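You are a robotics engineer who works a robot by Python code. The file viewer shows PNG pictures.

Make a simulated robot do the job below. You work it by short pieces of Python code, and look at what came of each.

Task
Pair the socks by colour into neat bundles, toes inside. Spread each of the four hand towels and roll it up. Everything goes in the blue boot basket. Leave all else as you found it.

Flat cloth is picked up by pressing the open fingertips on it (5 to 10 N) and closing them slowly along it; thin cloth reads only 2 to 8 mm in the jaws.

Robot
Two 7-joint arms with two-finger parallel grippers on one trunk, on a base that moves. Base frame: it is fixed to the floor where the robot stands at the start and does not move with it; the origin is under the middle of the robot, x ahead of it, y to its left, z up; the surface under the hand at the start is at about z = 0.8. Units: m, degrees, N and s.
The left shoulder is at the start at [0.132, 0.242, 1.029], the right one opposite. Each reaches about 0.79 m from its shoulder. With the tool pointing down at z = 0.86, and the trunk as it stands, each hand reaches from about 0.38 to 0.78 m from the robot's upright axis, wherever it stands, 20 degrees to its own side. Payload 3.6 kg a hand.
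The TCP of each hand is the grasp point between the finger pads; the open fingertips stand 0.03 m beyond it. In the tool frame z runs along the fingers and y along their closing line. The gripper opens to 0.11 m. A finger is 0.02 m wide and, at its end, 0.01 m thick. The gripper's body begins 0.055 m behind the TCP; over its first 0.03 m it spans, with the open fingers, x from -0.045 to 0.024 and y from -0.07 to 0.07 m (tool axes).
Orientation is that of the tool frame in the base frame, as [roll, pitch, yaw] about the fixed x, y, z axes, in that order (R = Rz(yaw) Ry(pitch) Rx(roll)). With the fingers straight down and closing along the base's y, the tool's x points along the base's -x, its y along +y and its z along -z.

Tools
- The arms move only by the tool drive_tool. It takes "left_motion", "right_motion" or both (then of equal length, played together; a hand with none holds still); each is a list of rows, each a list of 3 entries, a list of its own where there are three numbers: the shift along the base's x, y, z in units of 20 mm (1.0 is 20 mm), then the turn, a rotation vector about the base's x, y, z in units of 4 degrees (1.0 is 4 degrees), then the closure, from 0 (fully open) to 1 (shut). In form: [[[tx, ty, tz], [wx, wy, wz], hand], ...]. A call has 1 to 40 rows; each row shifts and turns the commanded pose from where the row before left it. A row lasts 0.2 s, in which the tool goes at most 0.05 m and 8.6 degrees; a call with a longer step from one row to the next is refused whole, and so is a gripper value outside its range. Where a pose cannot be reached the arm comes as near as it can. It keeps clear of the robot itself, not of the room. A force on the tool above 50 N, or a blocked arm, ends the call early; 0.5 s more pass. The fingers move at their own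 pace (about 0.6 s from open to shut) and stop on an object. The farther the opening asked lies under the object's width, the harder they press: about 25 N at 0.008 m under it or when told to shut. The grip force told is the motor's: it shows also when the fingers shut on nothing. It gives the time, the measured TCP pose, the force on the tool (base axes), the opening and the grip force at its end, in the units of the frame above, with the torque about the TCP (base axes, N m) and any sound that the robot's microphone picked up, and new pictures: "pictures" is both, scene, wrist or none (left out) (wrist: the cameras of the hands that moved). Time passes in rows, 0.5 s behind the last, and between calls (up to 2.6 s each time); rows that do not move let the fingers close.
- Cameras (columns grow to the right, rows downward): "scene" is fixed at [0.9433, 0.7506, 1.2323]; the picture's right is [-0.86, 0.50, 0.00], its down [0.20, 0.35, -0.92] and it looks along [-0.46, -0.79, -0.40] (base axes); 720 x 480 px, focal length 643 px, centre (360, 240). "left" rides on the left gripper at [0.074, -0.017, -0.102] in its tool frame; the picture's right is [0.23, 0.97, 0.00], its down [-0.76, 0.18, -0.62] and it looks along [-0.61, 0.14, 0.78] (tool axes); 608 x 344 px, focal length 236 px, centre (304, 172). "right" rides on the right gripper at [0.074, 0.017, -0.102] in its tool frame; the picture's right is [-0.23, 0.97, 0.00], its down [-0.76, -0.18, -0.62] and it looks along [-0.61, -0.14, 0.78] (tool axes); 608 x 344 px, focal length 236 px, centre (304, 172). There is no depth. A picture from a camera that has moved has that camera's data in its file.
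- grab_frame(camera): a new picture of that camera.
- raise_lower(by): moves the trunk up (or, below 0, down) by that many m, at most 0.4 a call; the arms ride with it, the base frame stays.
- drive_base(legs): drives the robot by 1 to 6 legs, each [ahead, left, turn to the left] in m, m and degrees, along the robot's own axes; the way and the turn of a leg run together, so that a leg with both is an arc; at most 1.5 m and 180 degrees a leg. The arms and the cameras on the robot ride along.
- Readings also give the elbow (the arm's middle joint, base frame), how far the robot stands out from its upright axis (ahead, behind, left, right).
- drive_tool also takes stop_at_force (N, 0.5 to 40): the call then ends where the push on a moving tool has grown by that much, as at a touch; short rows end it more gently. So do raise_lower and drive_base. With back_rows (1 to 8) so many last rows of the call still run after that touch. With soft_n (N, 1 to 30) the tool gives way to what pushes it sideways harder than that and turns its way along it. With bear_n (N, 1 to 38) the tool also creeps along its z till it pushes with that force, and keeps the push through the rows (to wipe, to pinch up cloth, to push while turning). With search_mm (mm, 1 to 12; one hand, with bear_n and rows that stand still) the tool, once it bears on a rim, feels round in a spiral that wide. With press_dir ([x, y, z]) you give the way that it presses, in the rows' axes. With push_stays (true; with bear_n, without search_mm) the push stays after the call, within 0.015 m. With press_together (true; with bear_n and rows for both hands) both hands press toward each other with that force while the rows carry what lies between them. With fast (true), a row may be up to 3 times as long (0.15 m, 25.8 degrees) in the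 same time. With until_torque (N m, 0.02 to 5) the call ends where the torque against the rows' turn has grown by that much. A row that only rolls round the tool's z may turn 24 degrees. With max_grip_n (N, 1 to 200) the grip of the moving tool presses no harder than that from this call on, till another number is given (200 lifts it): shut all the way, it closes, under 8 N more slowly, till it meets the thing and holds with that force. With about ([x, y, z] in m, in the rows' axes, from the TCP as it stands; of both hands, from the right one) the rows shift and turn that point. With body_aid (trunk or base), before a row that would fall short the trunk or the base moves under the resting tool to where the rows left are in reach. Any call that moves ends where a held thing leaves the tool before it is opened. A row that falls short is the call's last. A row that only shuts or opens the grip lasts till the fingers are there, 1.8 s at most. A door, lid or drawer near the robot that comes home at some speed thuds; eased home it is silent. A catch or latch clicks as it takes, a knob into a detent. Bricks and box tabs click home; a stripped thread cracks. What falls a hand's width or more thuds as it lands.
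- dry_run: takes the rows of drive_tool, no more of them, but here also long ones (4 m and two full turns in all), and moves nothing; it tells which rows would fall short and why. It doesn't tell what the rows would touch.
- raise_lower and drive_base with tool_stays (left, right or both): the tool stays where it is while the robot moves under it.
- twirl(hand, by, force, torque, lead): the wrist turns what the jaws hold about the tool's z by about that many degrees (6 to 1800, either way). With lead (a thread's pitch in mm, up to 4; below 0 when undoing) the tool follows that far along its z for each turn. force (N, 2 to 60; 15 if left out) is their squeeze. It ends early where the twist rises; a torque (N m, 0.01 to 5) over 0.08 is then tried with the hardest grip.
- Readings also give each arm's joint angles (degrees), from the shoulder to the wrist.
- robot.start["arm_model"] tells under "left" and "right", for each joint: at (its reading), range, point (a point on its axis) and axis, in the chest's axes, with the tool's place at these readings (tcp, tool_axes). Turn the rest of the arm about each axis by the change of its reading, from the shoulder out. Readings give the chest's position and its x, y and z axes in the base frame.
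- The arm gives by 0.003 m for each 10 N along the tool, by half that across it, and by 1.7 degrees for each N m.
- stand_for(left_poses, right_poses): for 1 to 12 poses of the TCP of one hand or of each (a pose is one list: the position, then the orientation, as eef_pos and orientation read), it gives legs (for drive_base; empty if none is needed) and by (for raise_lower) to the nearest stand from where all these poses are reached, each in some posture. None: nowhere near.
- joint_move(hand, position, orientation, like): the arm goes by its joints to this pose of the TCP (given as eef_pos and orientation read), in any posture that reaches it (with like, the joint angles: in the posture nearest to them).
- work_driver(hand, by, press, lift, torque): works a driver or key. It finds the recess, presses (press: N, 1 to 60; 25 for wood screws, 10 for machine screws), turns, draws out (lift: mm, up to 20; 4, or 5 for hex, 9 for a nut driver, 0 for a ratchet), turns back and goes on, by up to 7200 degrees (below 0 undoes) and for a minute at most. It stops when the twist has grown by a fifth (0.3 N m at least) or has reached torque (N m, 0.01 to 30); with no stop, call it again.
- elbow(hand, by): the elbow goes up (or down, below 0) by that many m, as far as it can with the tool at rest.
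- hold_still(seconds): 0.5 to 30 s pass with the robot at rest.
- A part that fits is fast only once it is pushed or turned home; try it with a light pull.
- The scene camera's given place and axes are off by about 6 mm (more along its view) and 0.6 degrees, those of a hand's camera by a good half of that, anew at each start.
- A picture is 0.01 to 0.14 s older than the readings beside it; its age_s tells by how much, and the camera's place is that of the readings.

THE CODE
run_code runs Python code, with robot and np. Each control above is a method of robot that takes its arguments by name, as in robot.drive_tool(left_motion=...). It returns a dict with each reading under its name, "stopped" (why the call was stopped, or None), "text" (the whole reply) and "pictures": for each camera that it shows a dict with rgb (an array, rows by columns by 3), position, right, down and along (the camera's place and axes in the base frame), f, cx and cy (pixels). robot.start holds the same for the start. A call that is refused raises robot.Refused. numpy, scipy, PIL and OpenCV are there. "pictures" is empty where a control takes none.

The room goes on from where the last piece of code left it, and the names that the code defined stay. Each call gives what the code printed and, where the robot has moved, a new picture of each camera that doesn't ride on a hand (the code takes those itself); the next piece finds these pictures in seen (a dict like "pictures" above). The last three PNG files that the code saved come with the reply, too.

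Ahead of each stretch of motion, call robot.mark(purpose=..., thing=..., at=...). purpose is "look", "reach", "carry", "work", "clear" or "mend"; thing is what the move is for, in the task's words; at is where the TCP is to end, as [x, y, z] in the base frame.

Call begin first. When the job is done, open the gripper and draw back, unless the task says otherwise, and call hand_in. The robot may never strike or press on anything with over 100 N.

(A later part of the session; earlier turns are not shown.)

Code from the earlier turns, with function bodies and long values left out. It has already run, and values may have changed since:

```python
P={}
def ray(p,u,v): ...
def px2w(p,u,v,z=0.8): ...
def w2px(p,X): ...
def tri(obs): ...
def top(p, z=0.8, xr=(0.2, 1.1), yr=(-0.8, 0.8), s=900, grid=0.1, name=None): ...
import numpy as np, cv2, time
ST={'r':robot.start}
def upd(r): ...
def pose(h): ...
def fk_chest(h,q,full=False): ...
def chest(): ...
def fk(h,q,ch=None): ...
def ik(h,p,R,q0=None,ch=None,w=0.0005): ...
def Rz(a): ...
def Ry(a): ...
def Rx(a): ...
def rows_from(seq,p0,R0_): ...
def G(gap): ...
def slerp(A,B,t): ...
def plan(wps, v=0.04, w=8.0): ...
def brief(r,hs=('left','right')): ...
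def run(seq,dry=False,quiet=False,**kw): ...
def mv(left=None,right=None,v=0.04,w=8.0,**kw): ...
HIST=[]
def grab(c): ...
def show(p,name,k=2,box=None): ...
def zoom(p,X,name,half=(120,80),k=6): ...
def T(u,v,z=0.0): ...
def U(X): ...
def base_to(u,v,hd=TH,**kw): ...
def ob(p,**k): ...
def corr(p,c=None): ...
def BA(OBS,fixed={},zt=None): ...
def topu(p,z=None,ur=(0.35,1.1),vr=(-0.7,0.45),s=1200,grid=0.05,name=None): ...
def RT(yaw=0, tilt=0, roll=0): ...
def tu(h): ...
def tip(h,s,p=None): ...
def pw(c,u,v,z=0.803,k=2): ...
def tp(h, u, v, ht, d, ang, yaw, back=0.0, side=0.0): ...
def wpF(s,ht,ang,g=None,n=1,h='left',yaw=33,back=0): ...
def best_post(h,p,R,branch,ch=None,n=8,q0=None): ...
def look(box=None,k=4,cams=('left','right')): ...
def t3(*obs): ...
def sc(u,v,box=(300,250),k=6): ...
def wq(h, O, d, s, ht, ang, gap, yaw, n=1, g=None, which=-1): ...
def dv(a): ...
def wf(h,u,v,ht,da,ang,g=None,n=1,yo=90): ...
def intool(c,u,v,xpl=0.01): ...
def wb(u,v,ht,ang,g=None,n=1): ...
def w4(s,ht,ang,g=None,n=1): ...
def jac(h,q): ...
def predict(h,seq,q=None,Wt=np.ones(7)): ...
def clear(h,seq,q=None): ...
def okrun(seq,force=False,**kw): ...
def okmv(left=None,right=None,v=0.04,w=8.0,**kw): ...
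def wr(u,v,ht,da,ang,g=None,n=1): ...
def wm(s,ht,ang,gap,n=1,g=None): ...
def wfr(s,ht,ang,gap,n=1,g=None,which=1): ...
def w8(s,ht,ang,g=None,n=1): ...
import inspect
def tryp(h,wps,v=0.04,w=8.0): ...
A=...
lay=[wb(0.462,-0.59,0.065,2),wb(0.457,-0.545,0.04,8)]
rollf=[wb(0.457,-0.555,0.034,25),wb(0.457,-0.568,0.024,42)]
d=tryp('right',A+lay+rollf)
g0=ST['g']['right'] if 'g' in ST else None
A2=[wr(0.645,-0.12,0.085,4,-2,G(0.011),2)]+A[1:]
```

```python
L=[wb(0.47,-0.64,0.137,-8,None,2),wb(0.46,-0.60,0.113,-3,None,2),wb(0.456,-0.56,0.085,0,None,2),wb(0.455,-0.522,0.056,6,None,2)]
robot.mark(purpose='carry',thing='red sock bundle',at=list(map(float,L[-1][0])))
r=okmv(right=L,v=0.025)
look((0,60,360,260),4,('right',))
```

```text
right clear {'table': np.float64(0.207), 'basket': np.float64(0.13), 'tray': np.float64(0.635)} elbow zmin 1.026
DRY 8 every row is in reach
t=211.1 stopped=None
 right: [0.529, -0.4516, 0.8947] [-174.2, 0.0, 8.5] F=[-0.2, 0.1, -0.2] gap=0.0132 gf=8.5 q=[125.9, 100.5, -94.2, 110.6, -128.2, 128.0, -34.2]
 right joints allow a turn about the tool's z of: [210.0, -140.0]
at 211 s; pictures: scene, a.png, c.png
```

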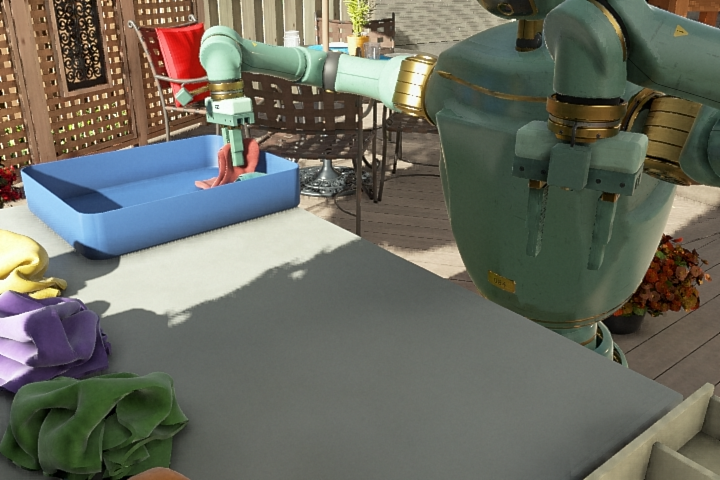

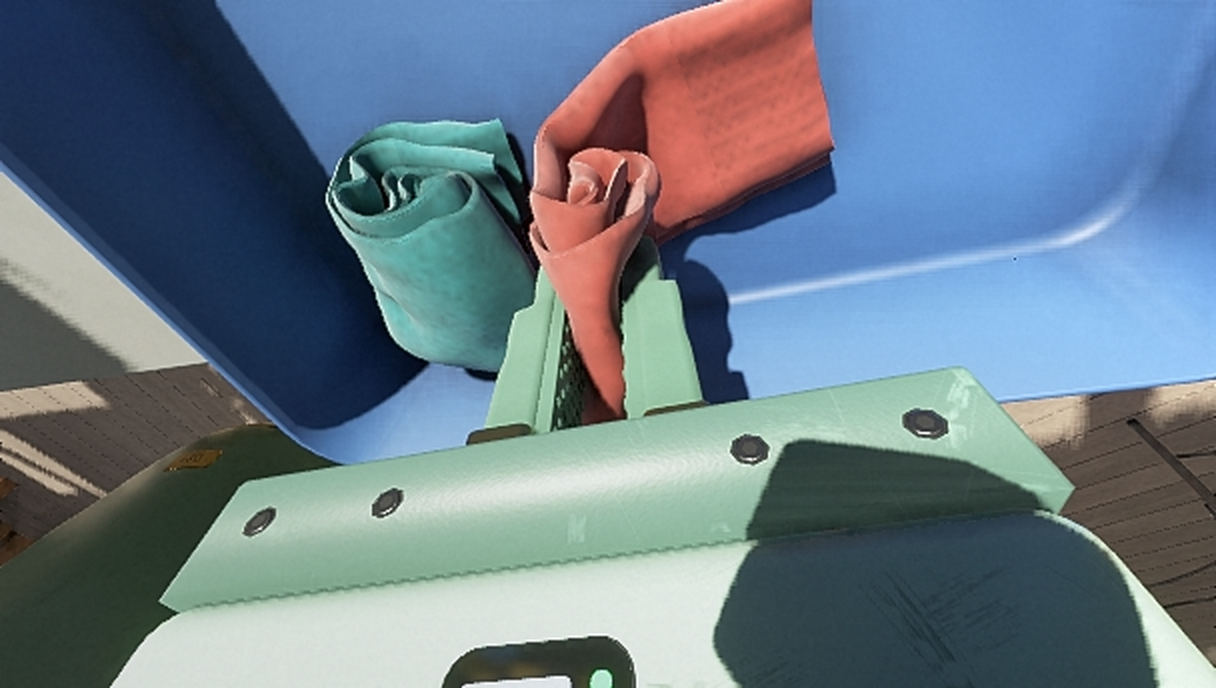

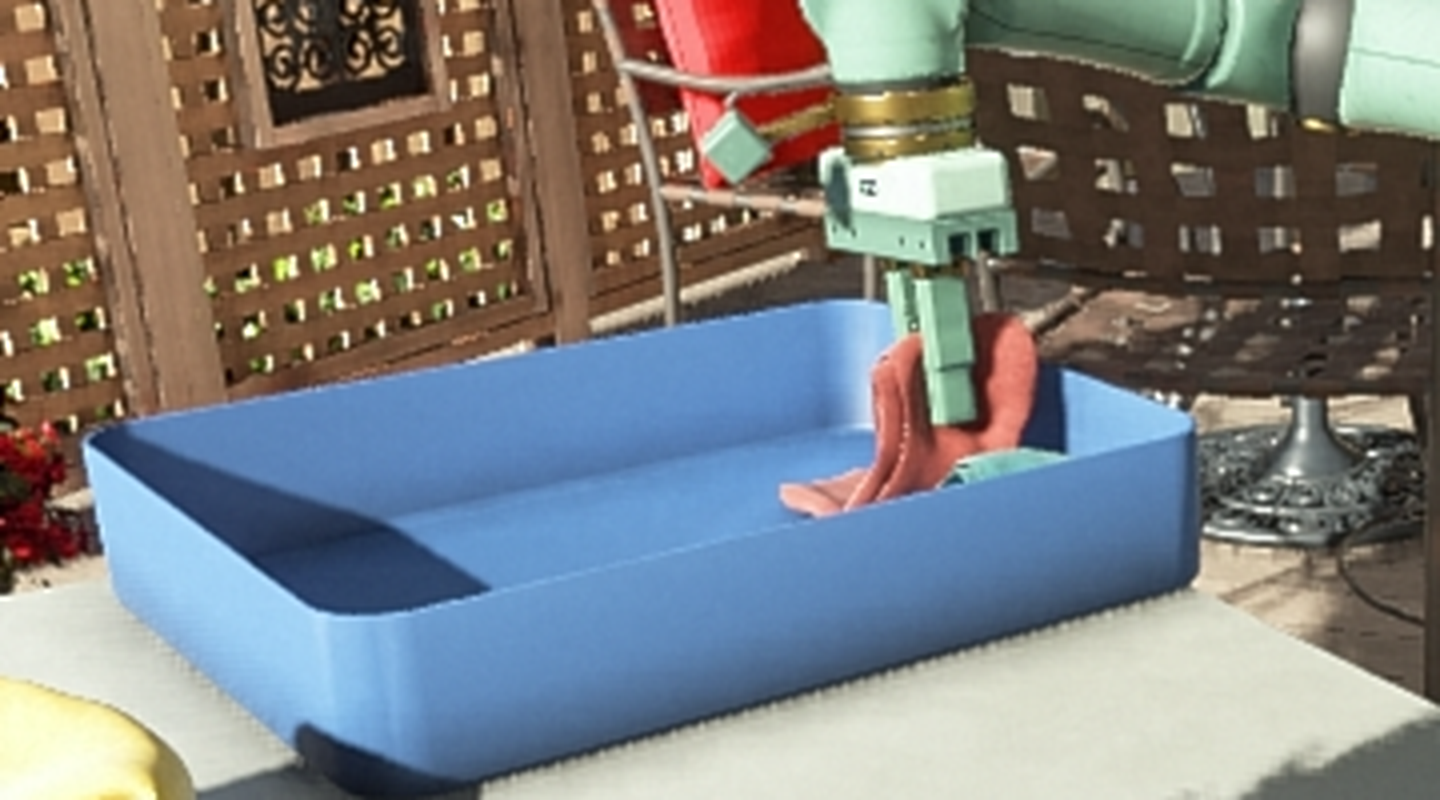

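```python
for p in [(833,150),(812,2),(640,35),(545,125),(660,238)]: print(p,pw('right',*p,0.81).round(3))
topu(P['right'],0.81,(0.35,0.6),(-0.76,-0.36),2400,0.025,'a.png')
```

```text
(833, 150) [ 0.459 -0.601  0.81 ]
(812, 2) [ 0.504 -0.593  0.81 ]
(640, 35) [ 0.507 -0.541  0.81 ]
(545, 125) [ 0.488 -0.502  0.81 ]
(660, 238) [ 0.436 -0.536  0.81 ]
at 211 s; pictures: a.png
```

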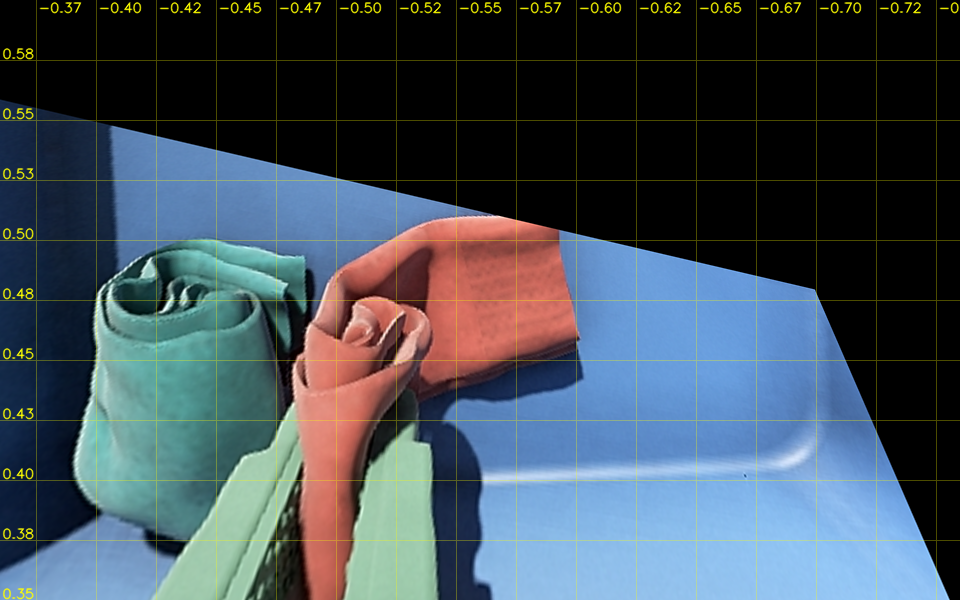

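```python
Rf=[wr(0.462,-0.54,0.052,-87,20,None,2),wr(0.472,-0.556,0.040,-84,32,None,2),wr(0.476,-0.562,0.029,-83,40,None,2)]
robot.mark(purpose='work',thing='red sock bundle',at=list(map(float,Rf[-1][0])))
r=okmv(right=Rf,v=0.025)
look((0,60,360,260),4,('right',))
```

```text
right clear {'table': np.float64(0.142), 'basket': np.float64(0.067), 'tray': np.float64(0.635)} elbow zmin 1.017
DRY 6 every row is in reach
t=212.8 stopped=None
 right: [0.5594, -0.5028, 0.8565] [-140.3, 0.0, 15.3] F=[-0.6, -0.2, -0.5] gap=0.0132 gf=8.5 q=[116.2, 88.5, -103.1, 66.4, -100.5, 131.4, -74.1]
 right joints allow a turn about the tool's z of: [240.0, -90.0]
at 213 s; pictures: scene, a.png, c.png
```

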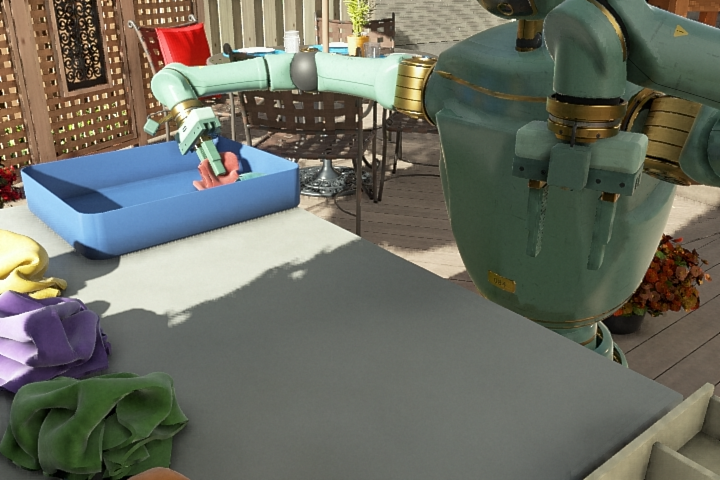

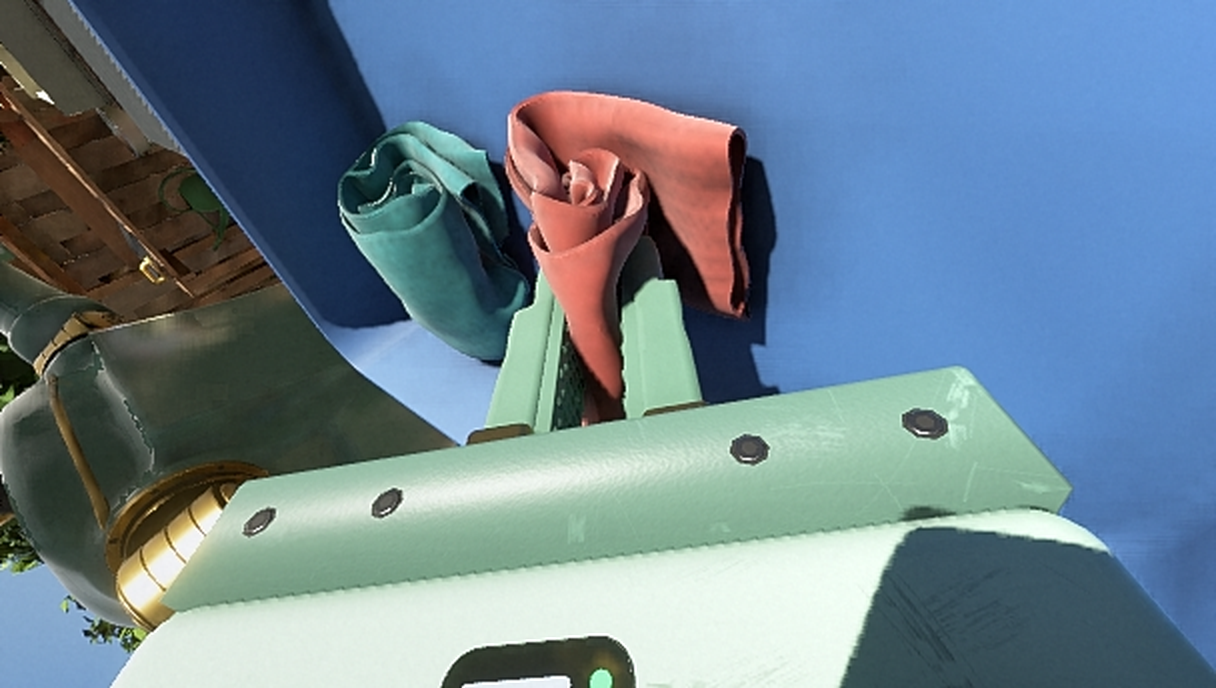

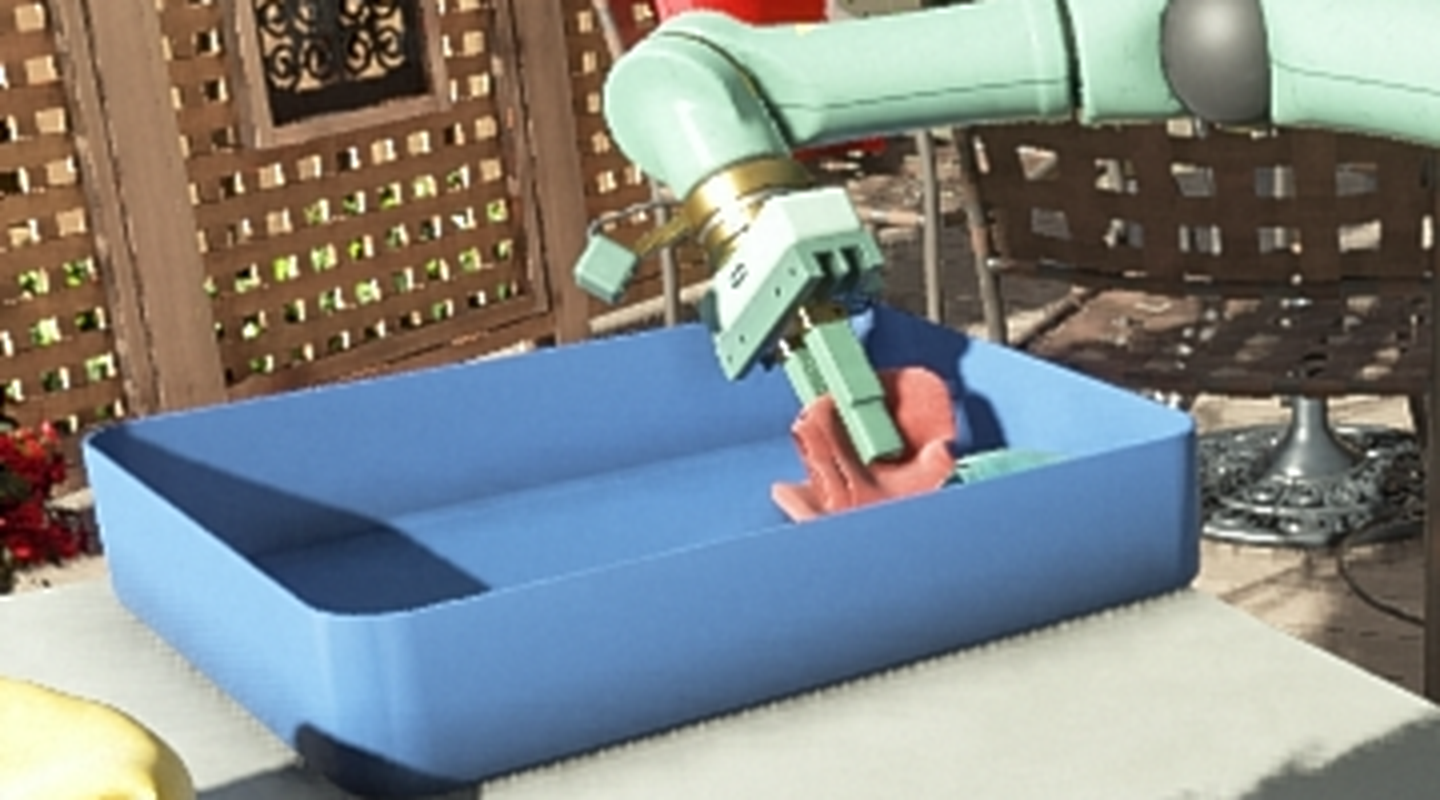

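```python
O=np.array([0.479,-0.565]); d=dv(-83)
W=[wq('right',O,d,0.0,0.028,41,0.011,-173,1,which=0),
   wq('right',O,d,0.018,0.024,41,0.028,-173,2,which=1),
   wq('right',O,d,0.032,0.024,41,0.044,-173,2,which=1),
   wq('right',O,d,0.050,0.060,36,0.05,-173,2,which=1),
   wq('right',O,d,0.03,0.11,12,0.05,-173,2,which=0)]
robot.mark(purpose='clear',thing='red sock bundle',at=list(map(float,W[-1][0])))
r=okmv(right=W,v=0.03)
look((0,60,360,260),4,('right',))
```

```text
right clear {'table': np.float64(0.138), 'basket': np.float64(0.063), 'tray': np.float64(0.635)} elbow zmin 1.026
DRY 10 every row is in reach
t=215.6 stopped=None
 right: [0.5682, -0.5219, 0.9426] [-167.8, 0.1, 15.6] F=[-0.6, 0.4, -0.4] gap=0.0498 gf=0.1 q=[131.4, 90.6, -93.6, 81.7, -139.9, 147.0, -71.6]
 right joints allow a turn about the tool's z of: [240.0, -100.0]
at 216 s; pictures: scene, a.png, c.png
```

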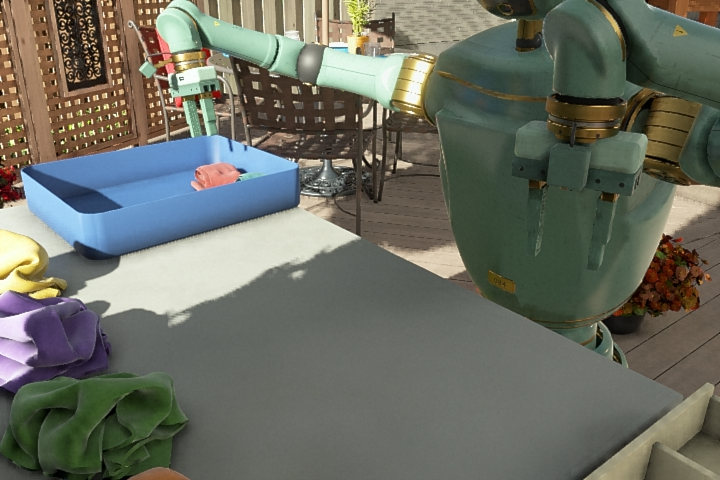

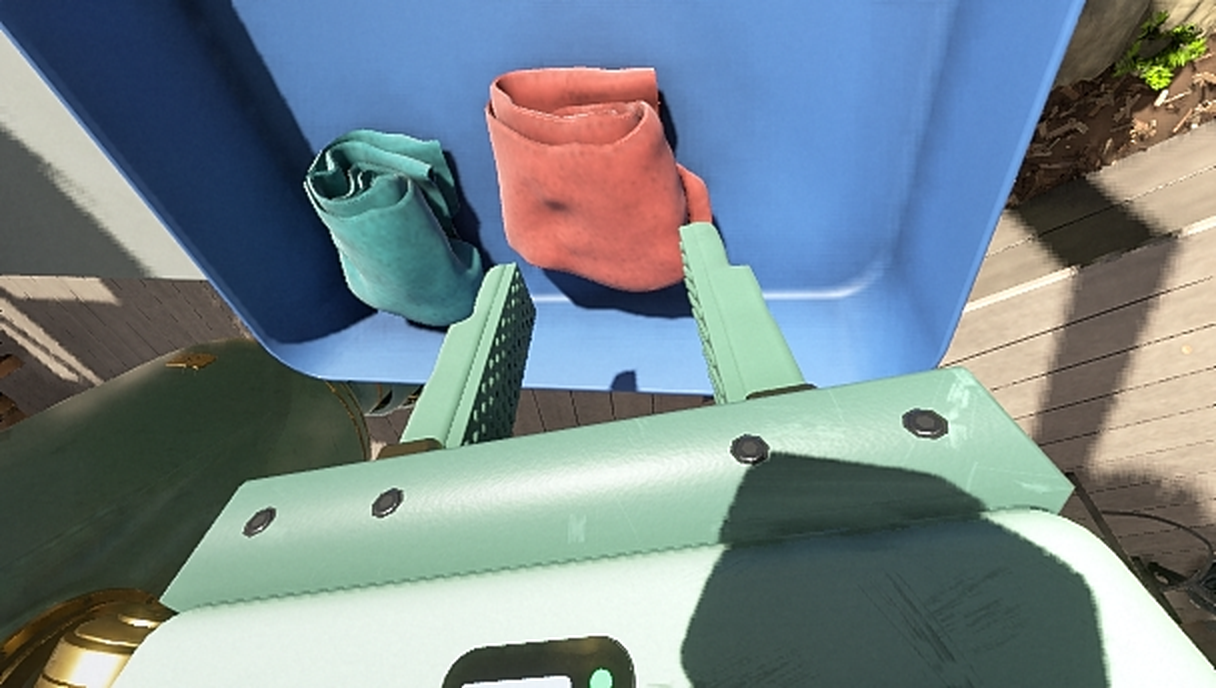

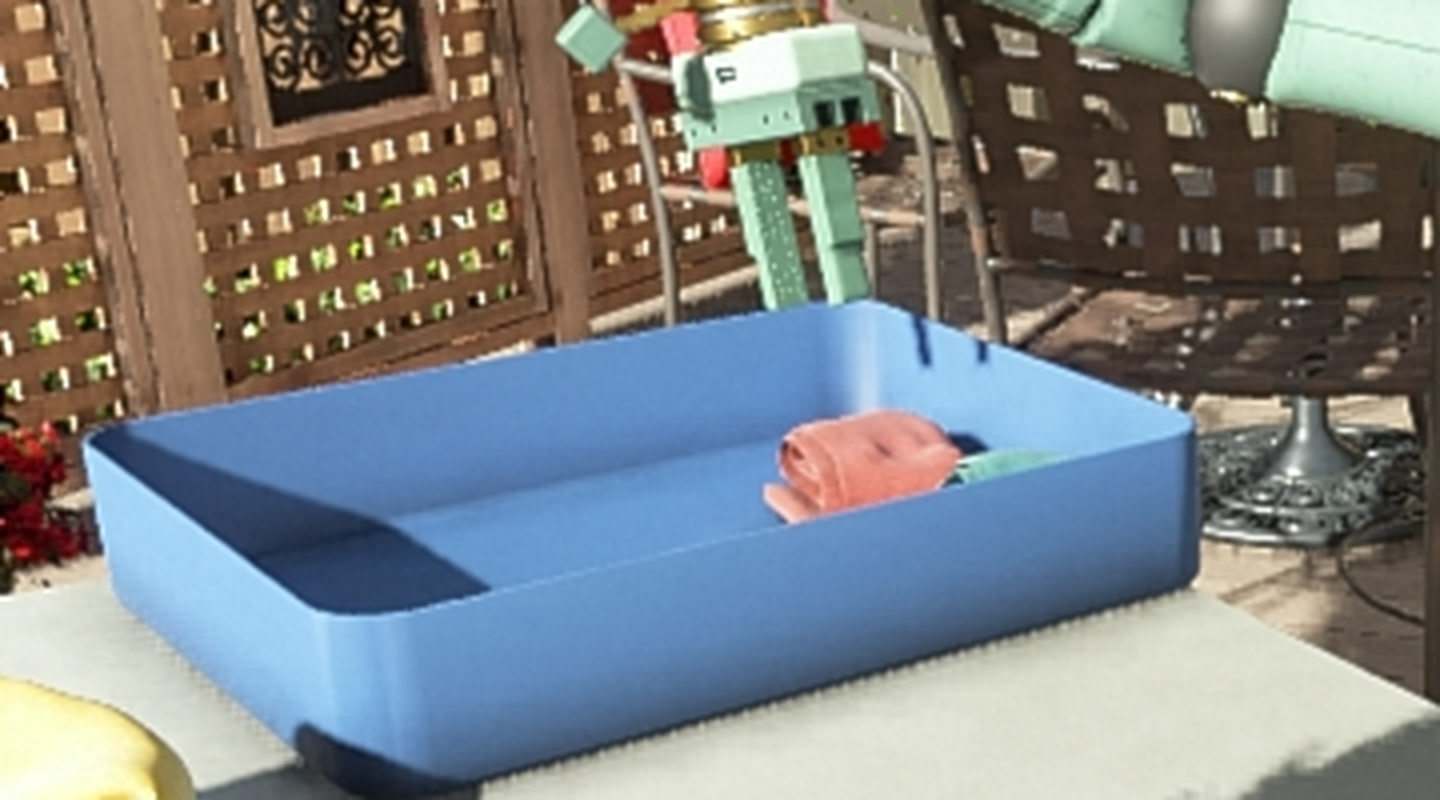

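```python
def grabm(c,n=6):
    ps=[grab(c) for i in range(n)]; p=dict(ps[-1]); p['rgb']=np.mean([q['rgb'].astype(float) for q in ps],0).round().astype('u1'); return p
def showg(p,name,k=2,box=None,gam=1.0):
    q=dict(p); q['rgb']=(255*(p['rgb']/255.)**gam).astype('u1'); show(q,name,k,box)
P['scene']=grabm('scene')
showg(P['scene'],'a.png',7,(0,360,200,480),0.65)
showg(P['scene'],'b.png',7,(0,220,140,400),0.9)
print(type(HIST),len(HIST), type(HIST[0]) if isinstance(HIST,list) else list(HIST)[:5])
print(ST['r']['clock'])
```

```text
<class 'list'> 208 <class 'dict'>
215.6
at 216 s; pictures: a.png, b.png
```

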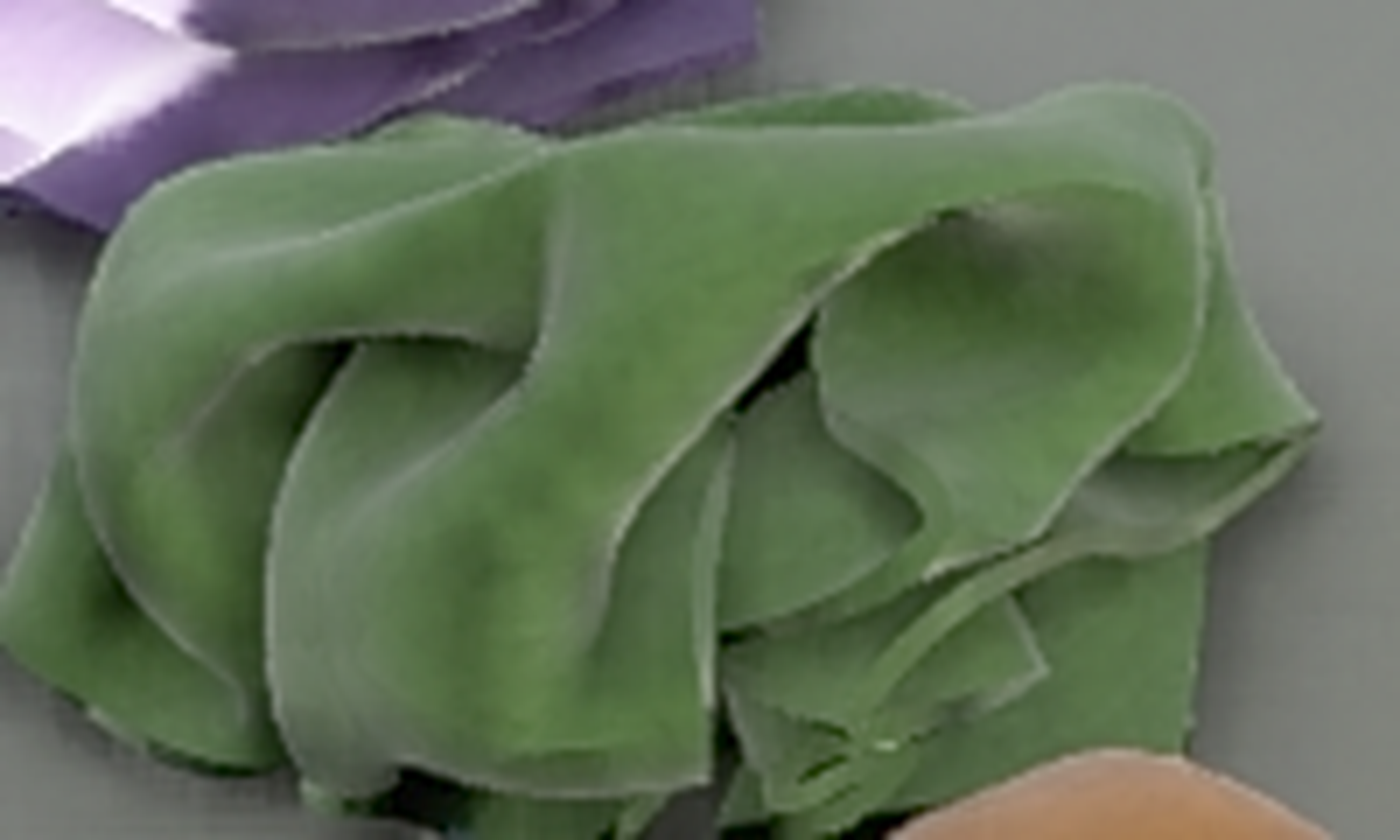

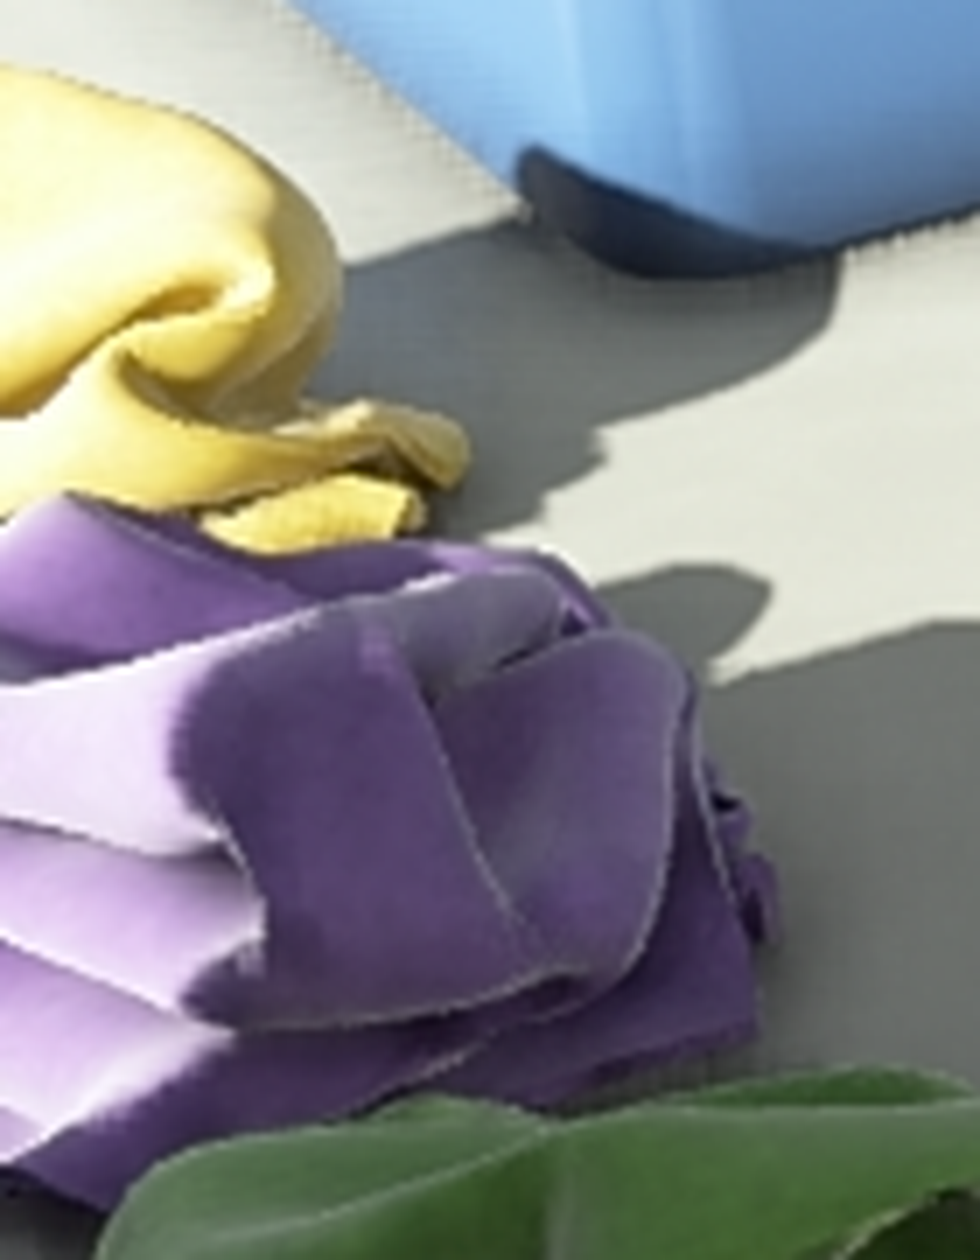

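```python
tests={'left':[('look',T(0.76,0.10,0.99),RT(0,18)),('roll near',T(0.46,0.08,0.84),RT(-90,15)),('roll near fwd',T(0.52,0.08,0.86),RT(-90,-25)),('roll far',T(0.72,0.08,0.84),RT(-90,20)),('roll mid fwd',T(0.66,0.08,0.86),RT(-90,-20)),('high',T(0.62,0.15,1.28),RT(-90,20,-70)),('high2',T(0.7,0.12,1.3),RT(0,85)),('high3',T(0.75,0.14,1.25),RT(-90,80))],
 'right':[('roll near',T(0.46,-0.10,0.84),RT(90,15)),('roll near fwd',T(0.52,-0.1,0.86),RT(90,-25)),('roll far',T(0.72,-0.1,0.84),RT(90,20)),('high',T(0.62,-0.15,1.28),RT(90,20,70))]}
for h in tests:
    for n,p,R in tests[h]:
        for br in (1,-1):
            o=best_post(h,p,R,br,n=5)
            if o: print(h,n,br,o[0].round(0),round(o[1],4),U(o[2]).round(2))
```

```text
left look 1 [ 137.   16. -114.   67.  -99.   90. -159.] 0.0 [0.48 0.29 1.17]
left look -1 [ 119.   18.  -80.   67.  119. -116.   87.] 0.0 [0.51 0.3  1.09]
left roll near 1 [ 104.   30.  -87.  141. -149.  123.  157.] 0.0001 [0.49 0.36 1.  ]
left roll near -1 [ 113.   30.  -95.  141.  112. -111.   58.] 0.0001 [0.49 0.36 1.05]
left roll near fwd 1 [ 112.   28.  -94.  102. -101.  115.  126.] 0.0 [0.49 0.35 1.05]
left roll near fwd -1 [ 112.   28.  -94.  102.  155. -115.   23.] 0.0 [0.49 0.35 1.04]
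left roll far 1 [ 116.   23. -103.   87. -126.   86.  133.] 0.0 [0.5  0.32 1.06]
left roll far -1 [ 103.   23.  -84.   87.   99. -102.    6.] 0.0 [0.5  0.33 1.  ]
left roll mid fwd 1 [ 115.   14. -101.   63. -106.  121.   97.] 0.0 [0.51 0.28 1.06]
left roll mid fwd -1 [ 106.   14.  -84.   63.  153. -136.   13.] 0.0 [0.51 0.28 1.02]
left high 1 [126.  46. -52.  86. -83.  84. 137.] 0.0 [0.42 0.44 1.11]
left high -1 [ 110.   27.  -15.   86.  134. -116.   28.] 0.0 [0.49 0.36 1.06]
left high2 1 [ 156.   32.  -96.   99. -151.   85. -130.] 0.0 [0.39 0.37 1.23]
left high2 -1 [ 125.   24.  -53.   99.   68. -113.   89.] 0.0 [0.48 0.34 1.13]
left high3 1 [ 152.   33. -101.   95. -148.   77.  142.] 0.0 [0.41 0.38 1.21]
left high3 -1 [ 119.   27.  -54.   95.   65. -104.   -7.] 0.0 [0.49 0.35 1.1 ]
right roll near 1 [ 104.   29.  -87.  140. -149.  123.  157.] 0.0001 [ 0.49 -0.38  1.01]
right roll near -1 [ 113.   28.  -95.  140.  112. -111.   58.] 0.0 [ 0.49 -0.38  1.05]
right roll near fwd 1 [ 112.   27.  -94.  101. -101.  115.  126.] 0.0 [ 0.49 -0.37  1.05]
right roll near fwd -1 [ 112.   27.  -93.  101.  155. -116.   23.] 0.0 [ 0.49 -0.37  1.04]
right roll far 1 [ 116.   21. -103.   86. -126.   86.  133.] 0.0 [ 0.5  -0.34  1.06]
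right roll far -1 [ 103.   22.  -84.   86.   99. -102.    6.] 0.0 [ 0.5  -0.34  1.  ]
right high 1 [128.  44. -56.  87. -81.  80. 140.] 0.0 [ 0.42 -0.45  1.12]
right high -1 [ 113.   31.  -26.   87.  133. -103.   22.] 0.0 [ 0.47 -0.4   1.08]
at 216 s; pictures: none, as the robot has not moved
```

```python
Lw=[(T(0.75,0.10,0.985),RT(-10,20),G(0.05),1)]
Rw=[(T(0.56,-0.46,1.0),RT(-125,10),G(0.05),1),(T(0.66,-0.28,1.0),RT(-50,18),G(0.05),1),(T(0.71,-0.20,1.0),RT(0,20),G(0.05),1)]
robot.mark(purpose='reach',thing='green hand towel',at=list(map(float,Lw[-1][0])))
r=okmv(left=Lw,right=Rw,v=0.045,w=8.5)
if r:
    for c in ['left','right']: P[c]=grabm(c)
    showg(P['left'],'a.png',2,None,0.8); showg(P['right'],'b.png',2,None,0.8)
```

```text
left clear {'table': np.float64(0.188), 'basket': np.float64(0.492), 'tray': np.float64(0.153)} elbow zmin 1.062
right clear {'table': np.float64(0.223), 'basket': np.float64(0.146), 'tray': np.float64(0.635)} elbow zmin 1.038
DRY 7 every row is in reach
t=217.5 stopped=None
 left: [0.7263, 0.2116, 0.9849] [176.5, 19.4, 178.1] F=[-0.2, 0.0, -0.2] gap=0.0502 gf=0.1 q=[113.3, 19.3, -72.3, 73.3, 114.6, -121.3, 82.7]
 right: [0.6228, -0.3705, 1.0004] [171.8, -5.5, 64.0] F=[-0.1, -0.3, 0.2] gap=0.0498 gf=0.2 q=[132.3, 78.6, -88.2, 103.7, -131.8, 132.0, -77.7]
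 left joints allow a turn about the tool's z of: [270.0, -120.0] | right joints allow a turn about the tool's z of: [270.0, -100.0]
at 218 s; pictures: scene, a.png, b.png
```

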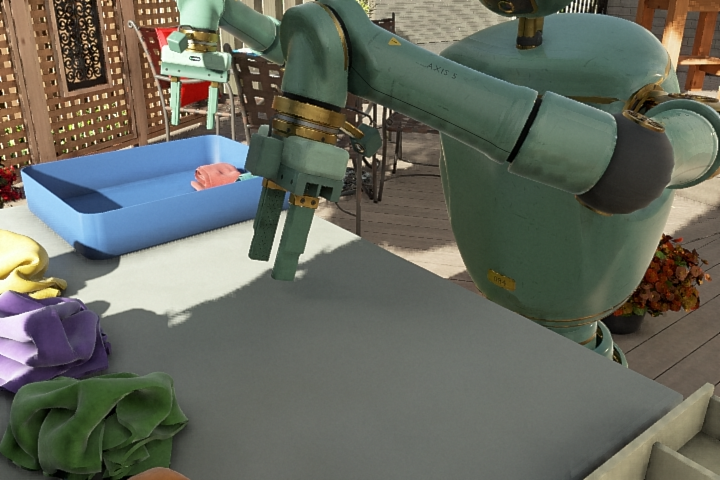

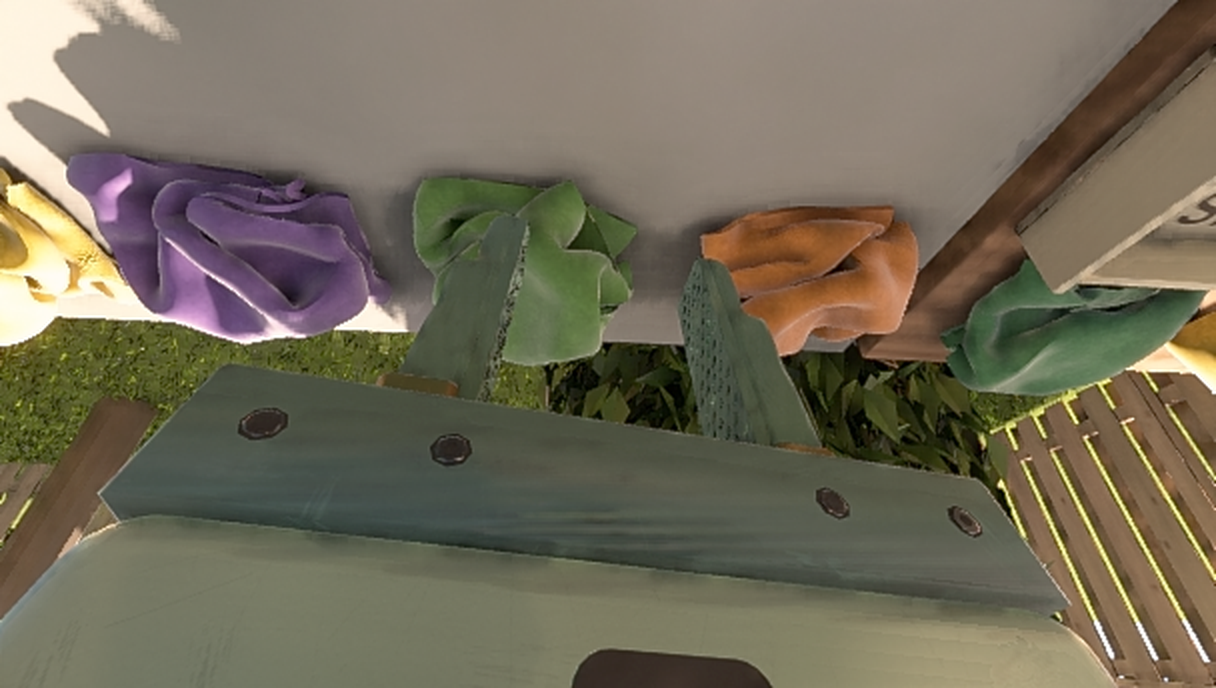

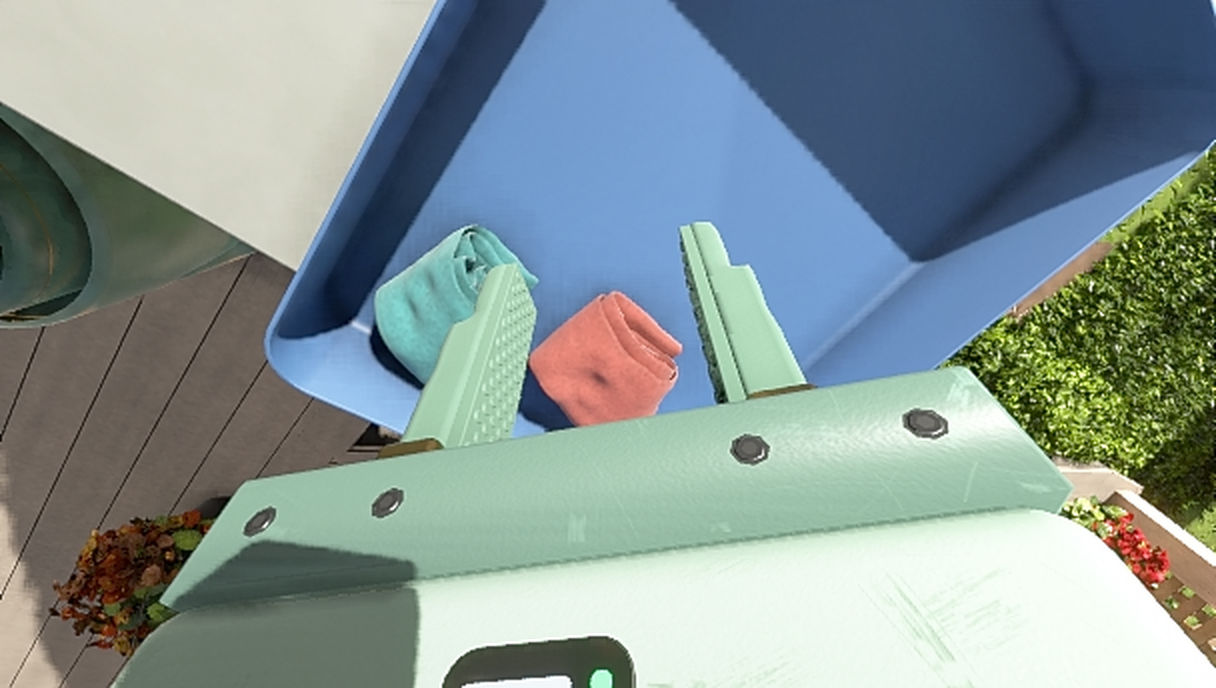

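```python
showg(P['left'],'a.png',8,(195,75,335,190),0.7)
showg(P['left'],'b.png',7,(20,65,205,180),0.7)
showg(P['left'],'c.png',8,(335,90,475,190),0.7)
```

```text
at 218 s; pictures: a.png, b.png, c.png
```

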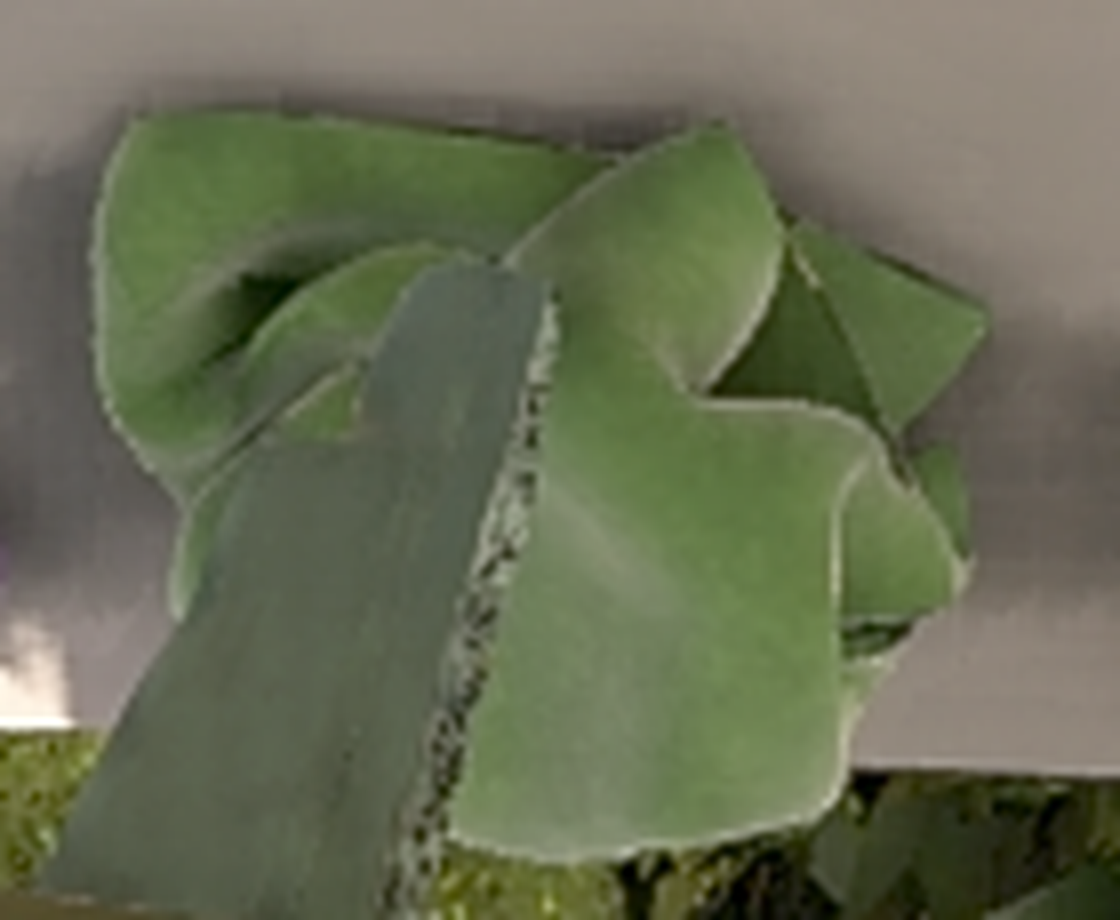

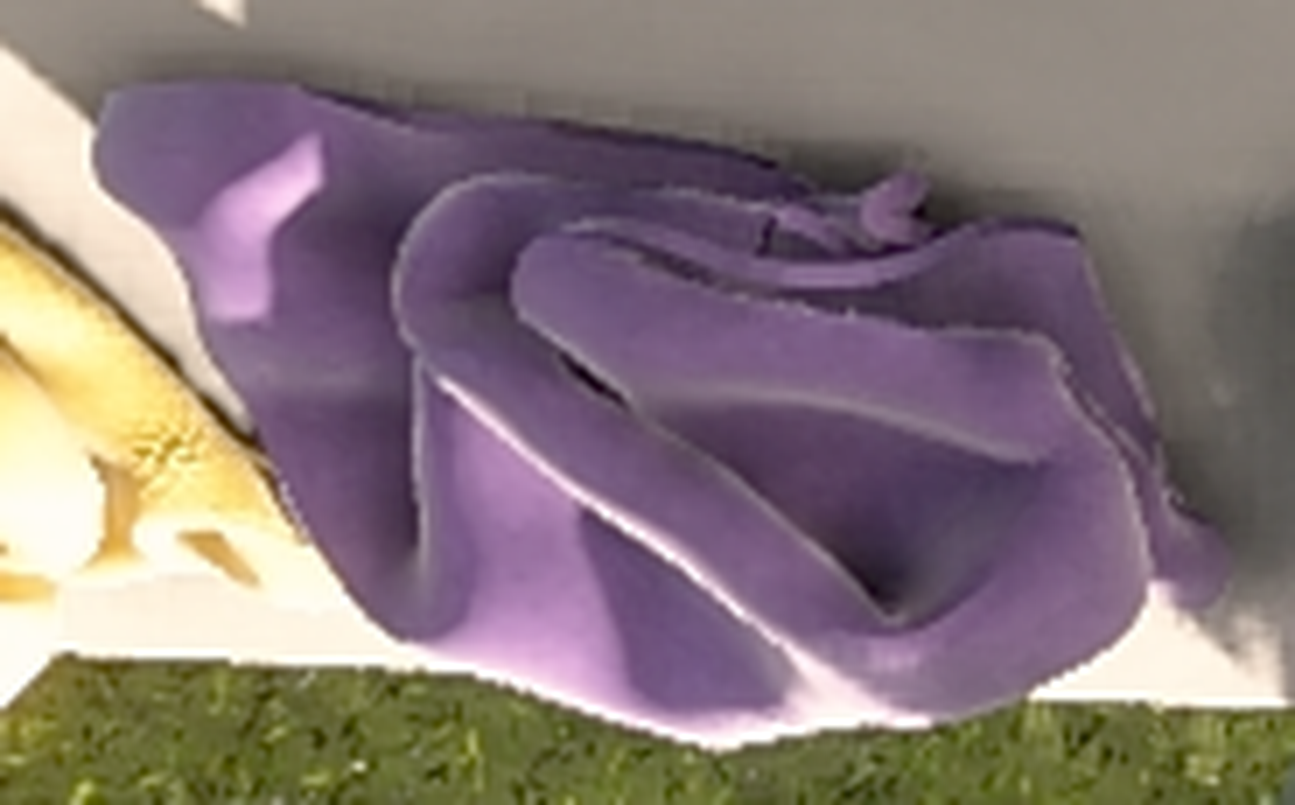

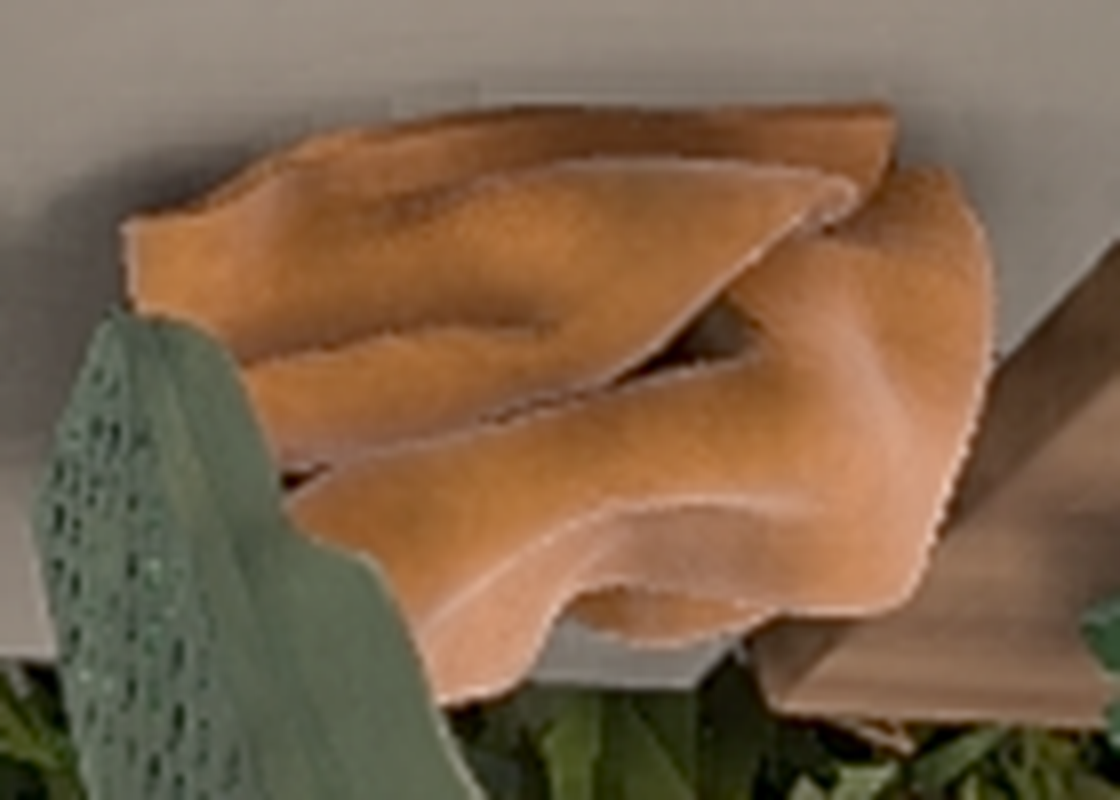

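```python
def zp(box,k,x,y): return (box[0]+x/k,box[1]+y/k)
bx=(195,75,335,190)
for p in [(985,315),(795,225),(900,430),(720,125),(140,120)]: print(p,pw('left',*zp(bx,8,*p),0.803,1).round(3))
sb=(0,360,200,480)
print(t3(('left',*zp(bx,8,720,125)),('scene',*zp(sb,7,1315,425))))
print(t3(('left',*zp(bx,8,965,570)),('scene',*zp(sb,7,1045,672))))
print(t3(('left',*zp(bx,8,965,570)),('scene',*zp(sb,7,790,815))))
print(t3(('left',*zp(bx,8,870,440)),('scene',*zp(sb,7,930,572))))
print(t3(('left',*zp(bx,8,840,790)),('scene',*zp(sb,7,708,775))))
for p in [(1190,750),(1200,545)]: print(p,pw('scene',*zp(sb,7,*p),0.803,1).round(3))
q=dict(P['left']); q['rgb']=(255*(q['rgb']/255.)**0.75).astype('u1')
topu(q,0.804,(0.75,1.1),(-0.35,0.42),1700,0.05,'a.png')
```

```text
(985, 315) [0.89  0.13  0.803]
(795, 225) [0.871 0.095 0.803]
(900, 430) [0.921 0.116 0.803]
(720, 125) [0.851 0.082 0.803]
(140, 120) [ 0.855 -0.012  0.803]
(array([0.849 , 0.0832, 0.8041]), np.float64(0.0012))
(array([0.9129, 0.1332, 0.8351]), np.float64(0.0091))
(array([0.9401, 0.1308, 0.8205]), np.float64(0.0014))
(array([0.9083, 0.107 , 0.8219]), np.float64(0.004))
(array([0.9567, 0.1194, 0.845 ]), np.float64(0.0206))
(1190, 750) [0.89  0.134 0.803]
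(1200, 545) [0.872 0.097 0.803]
at 218 s; pictures: a.png
```

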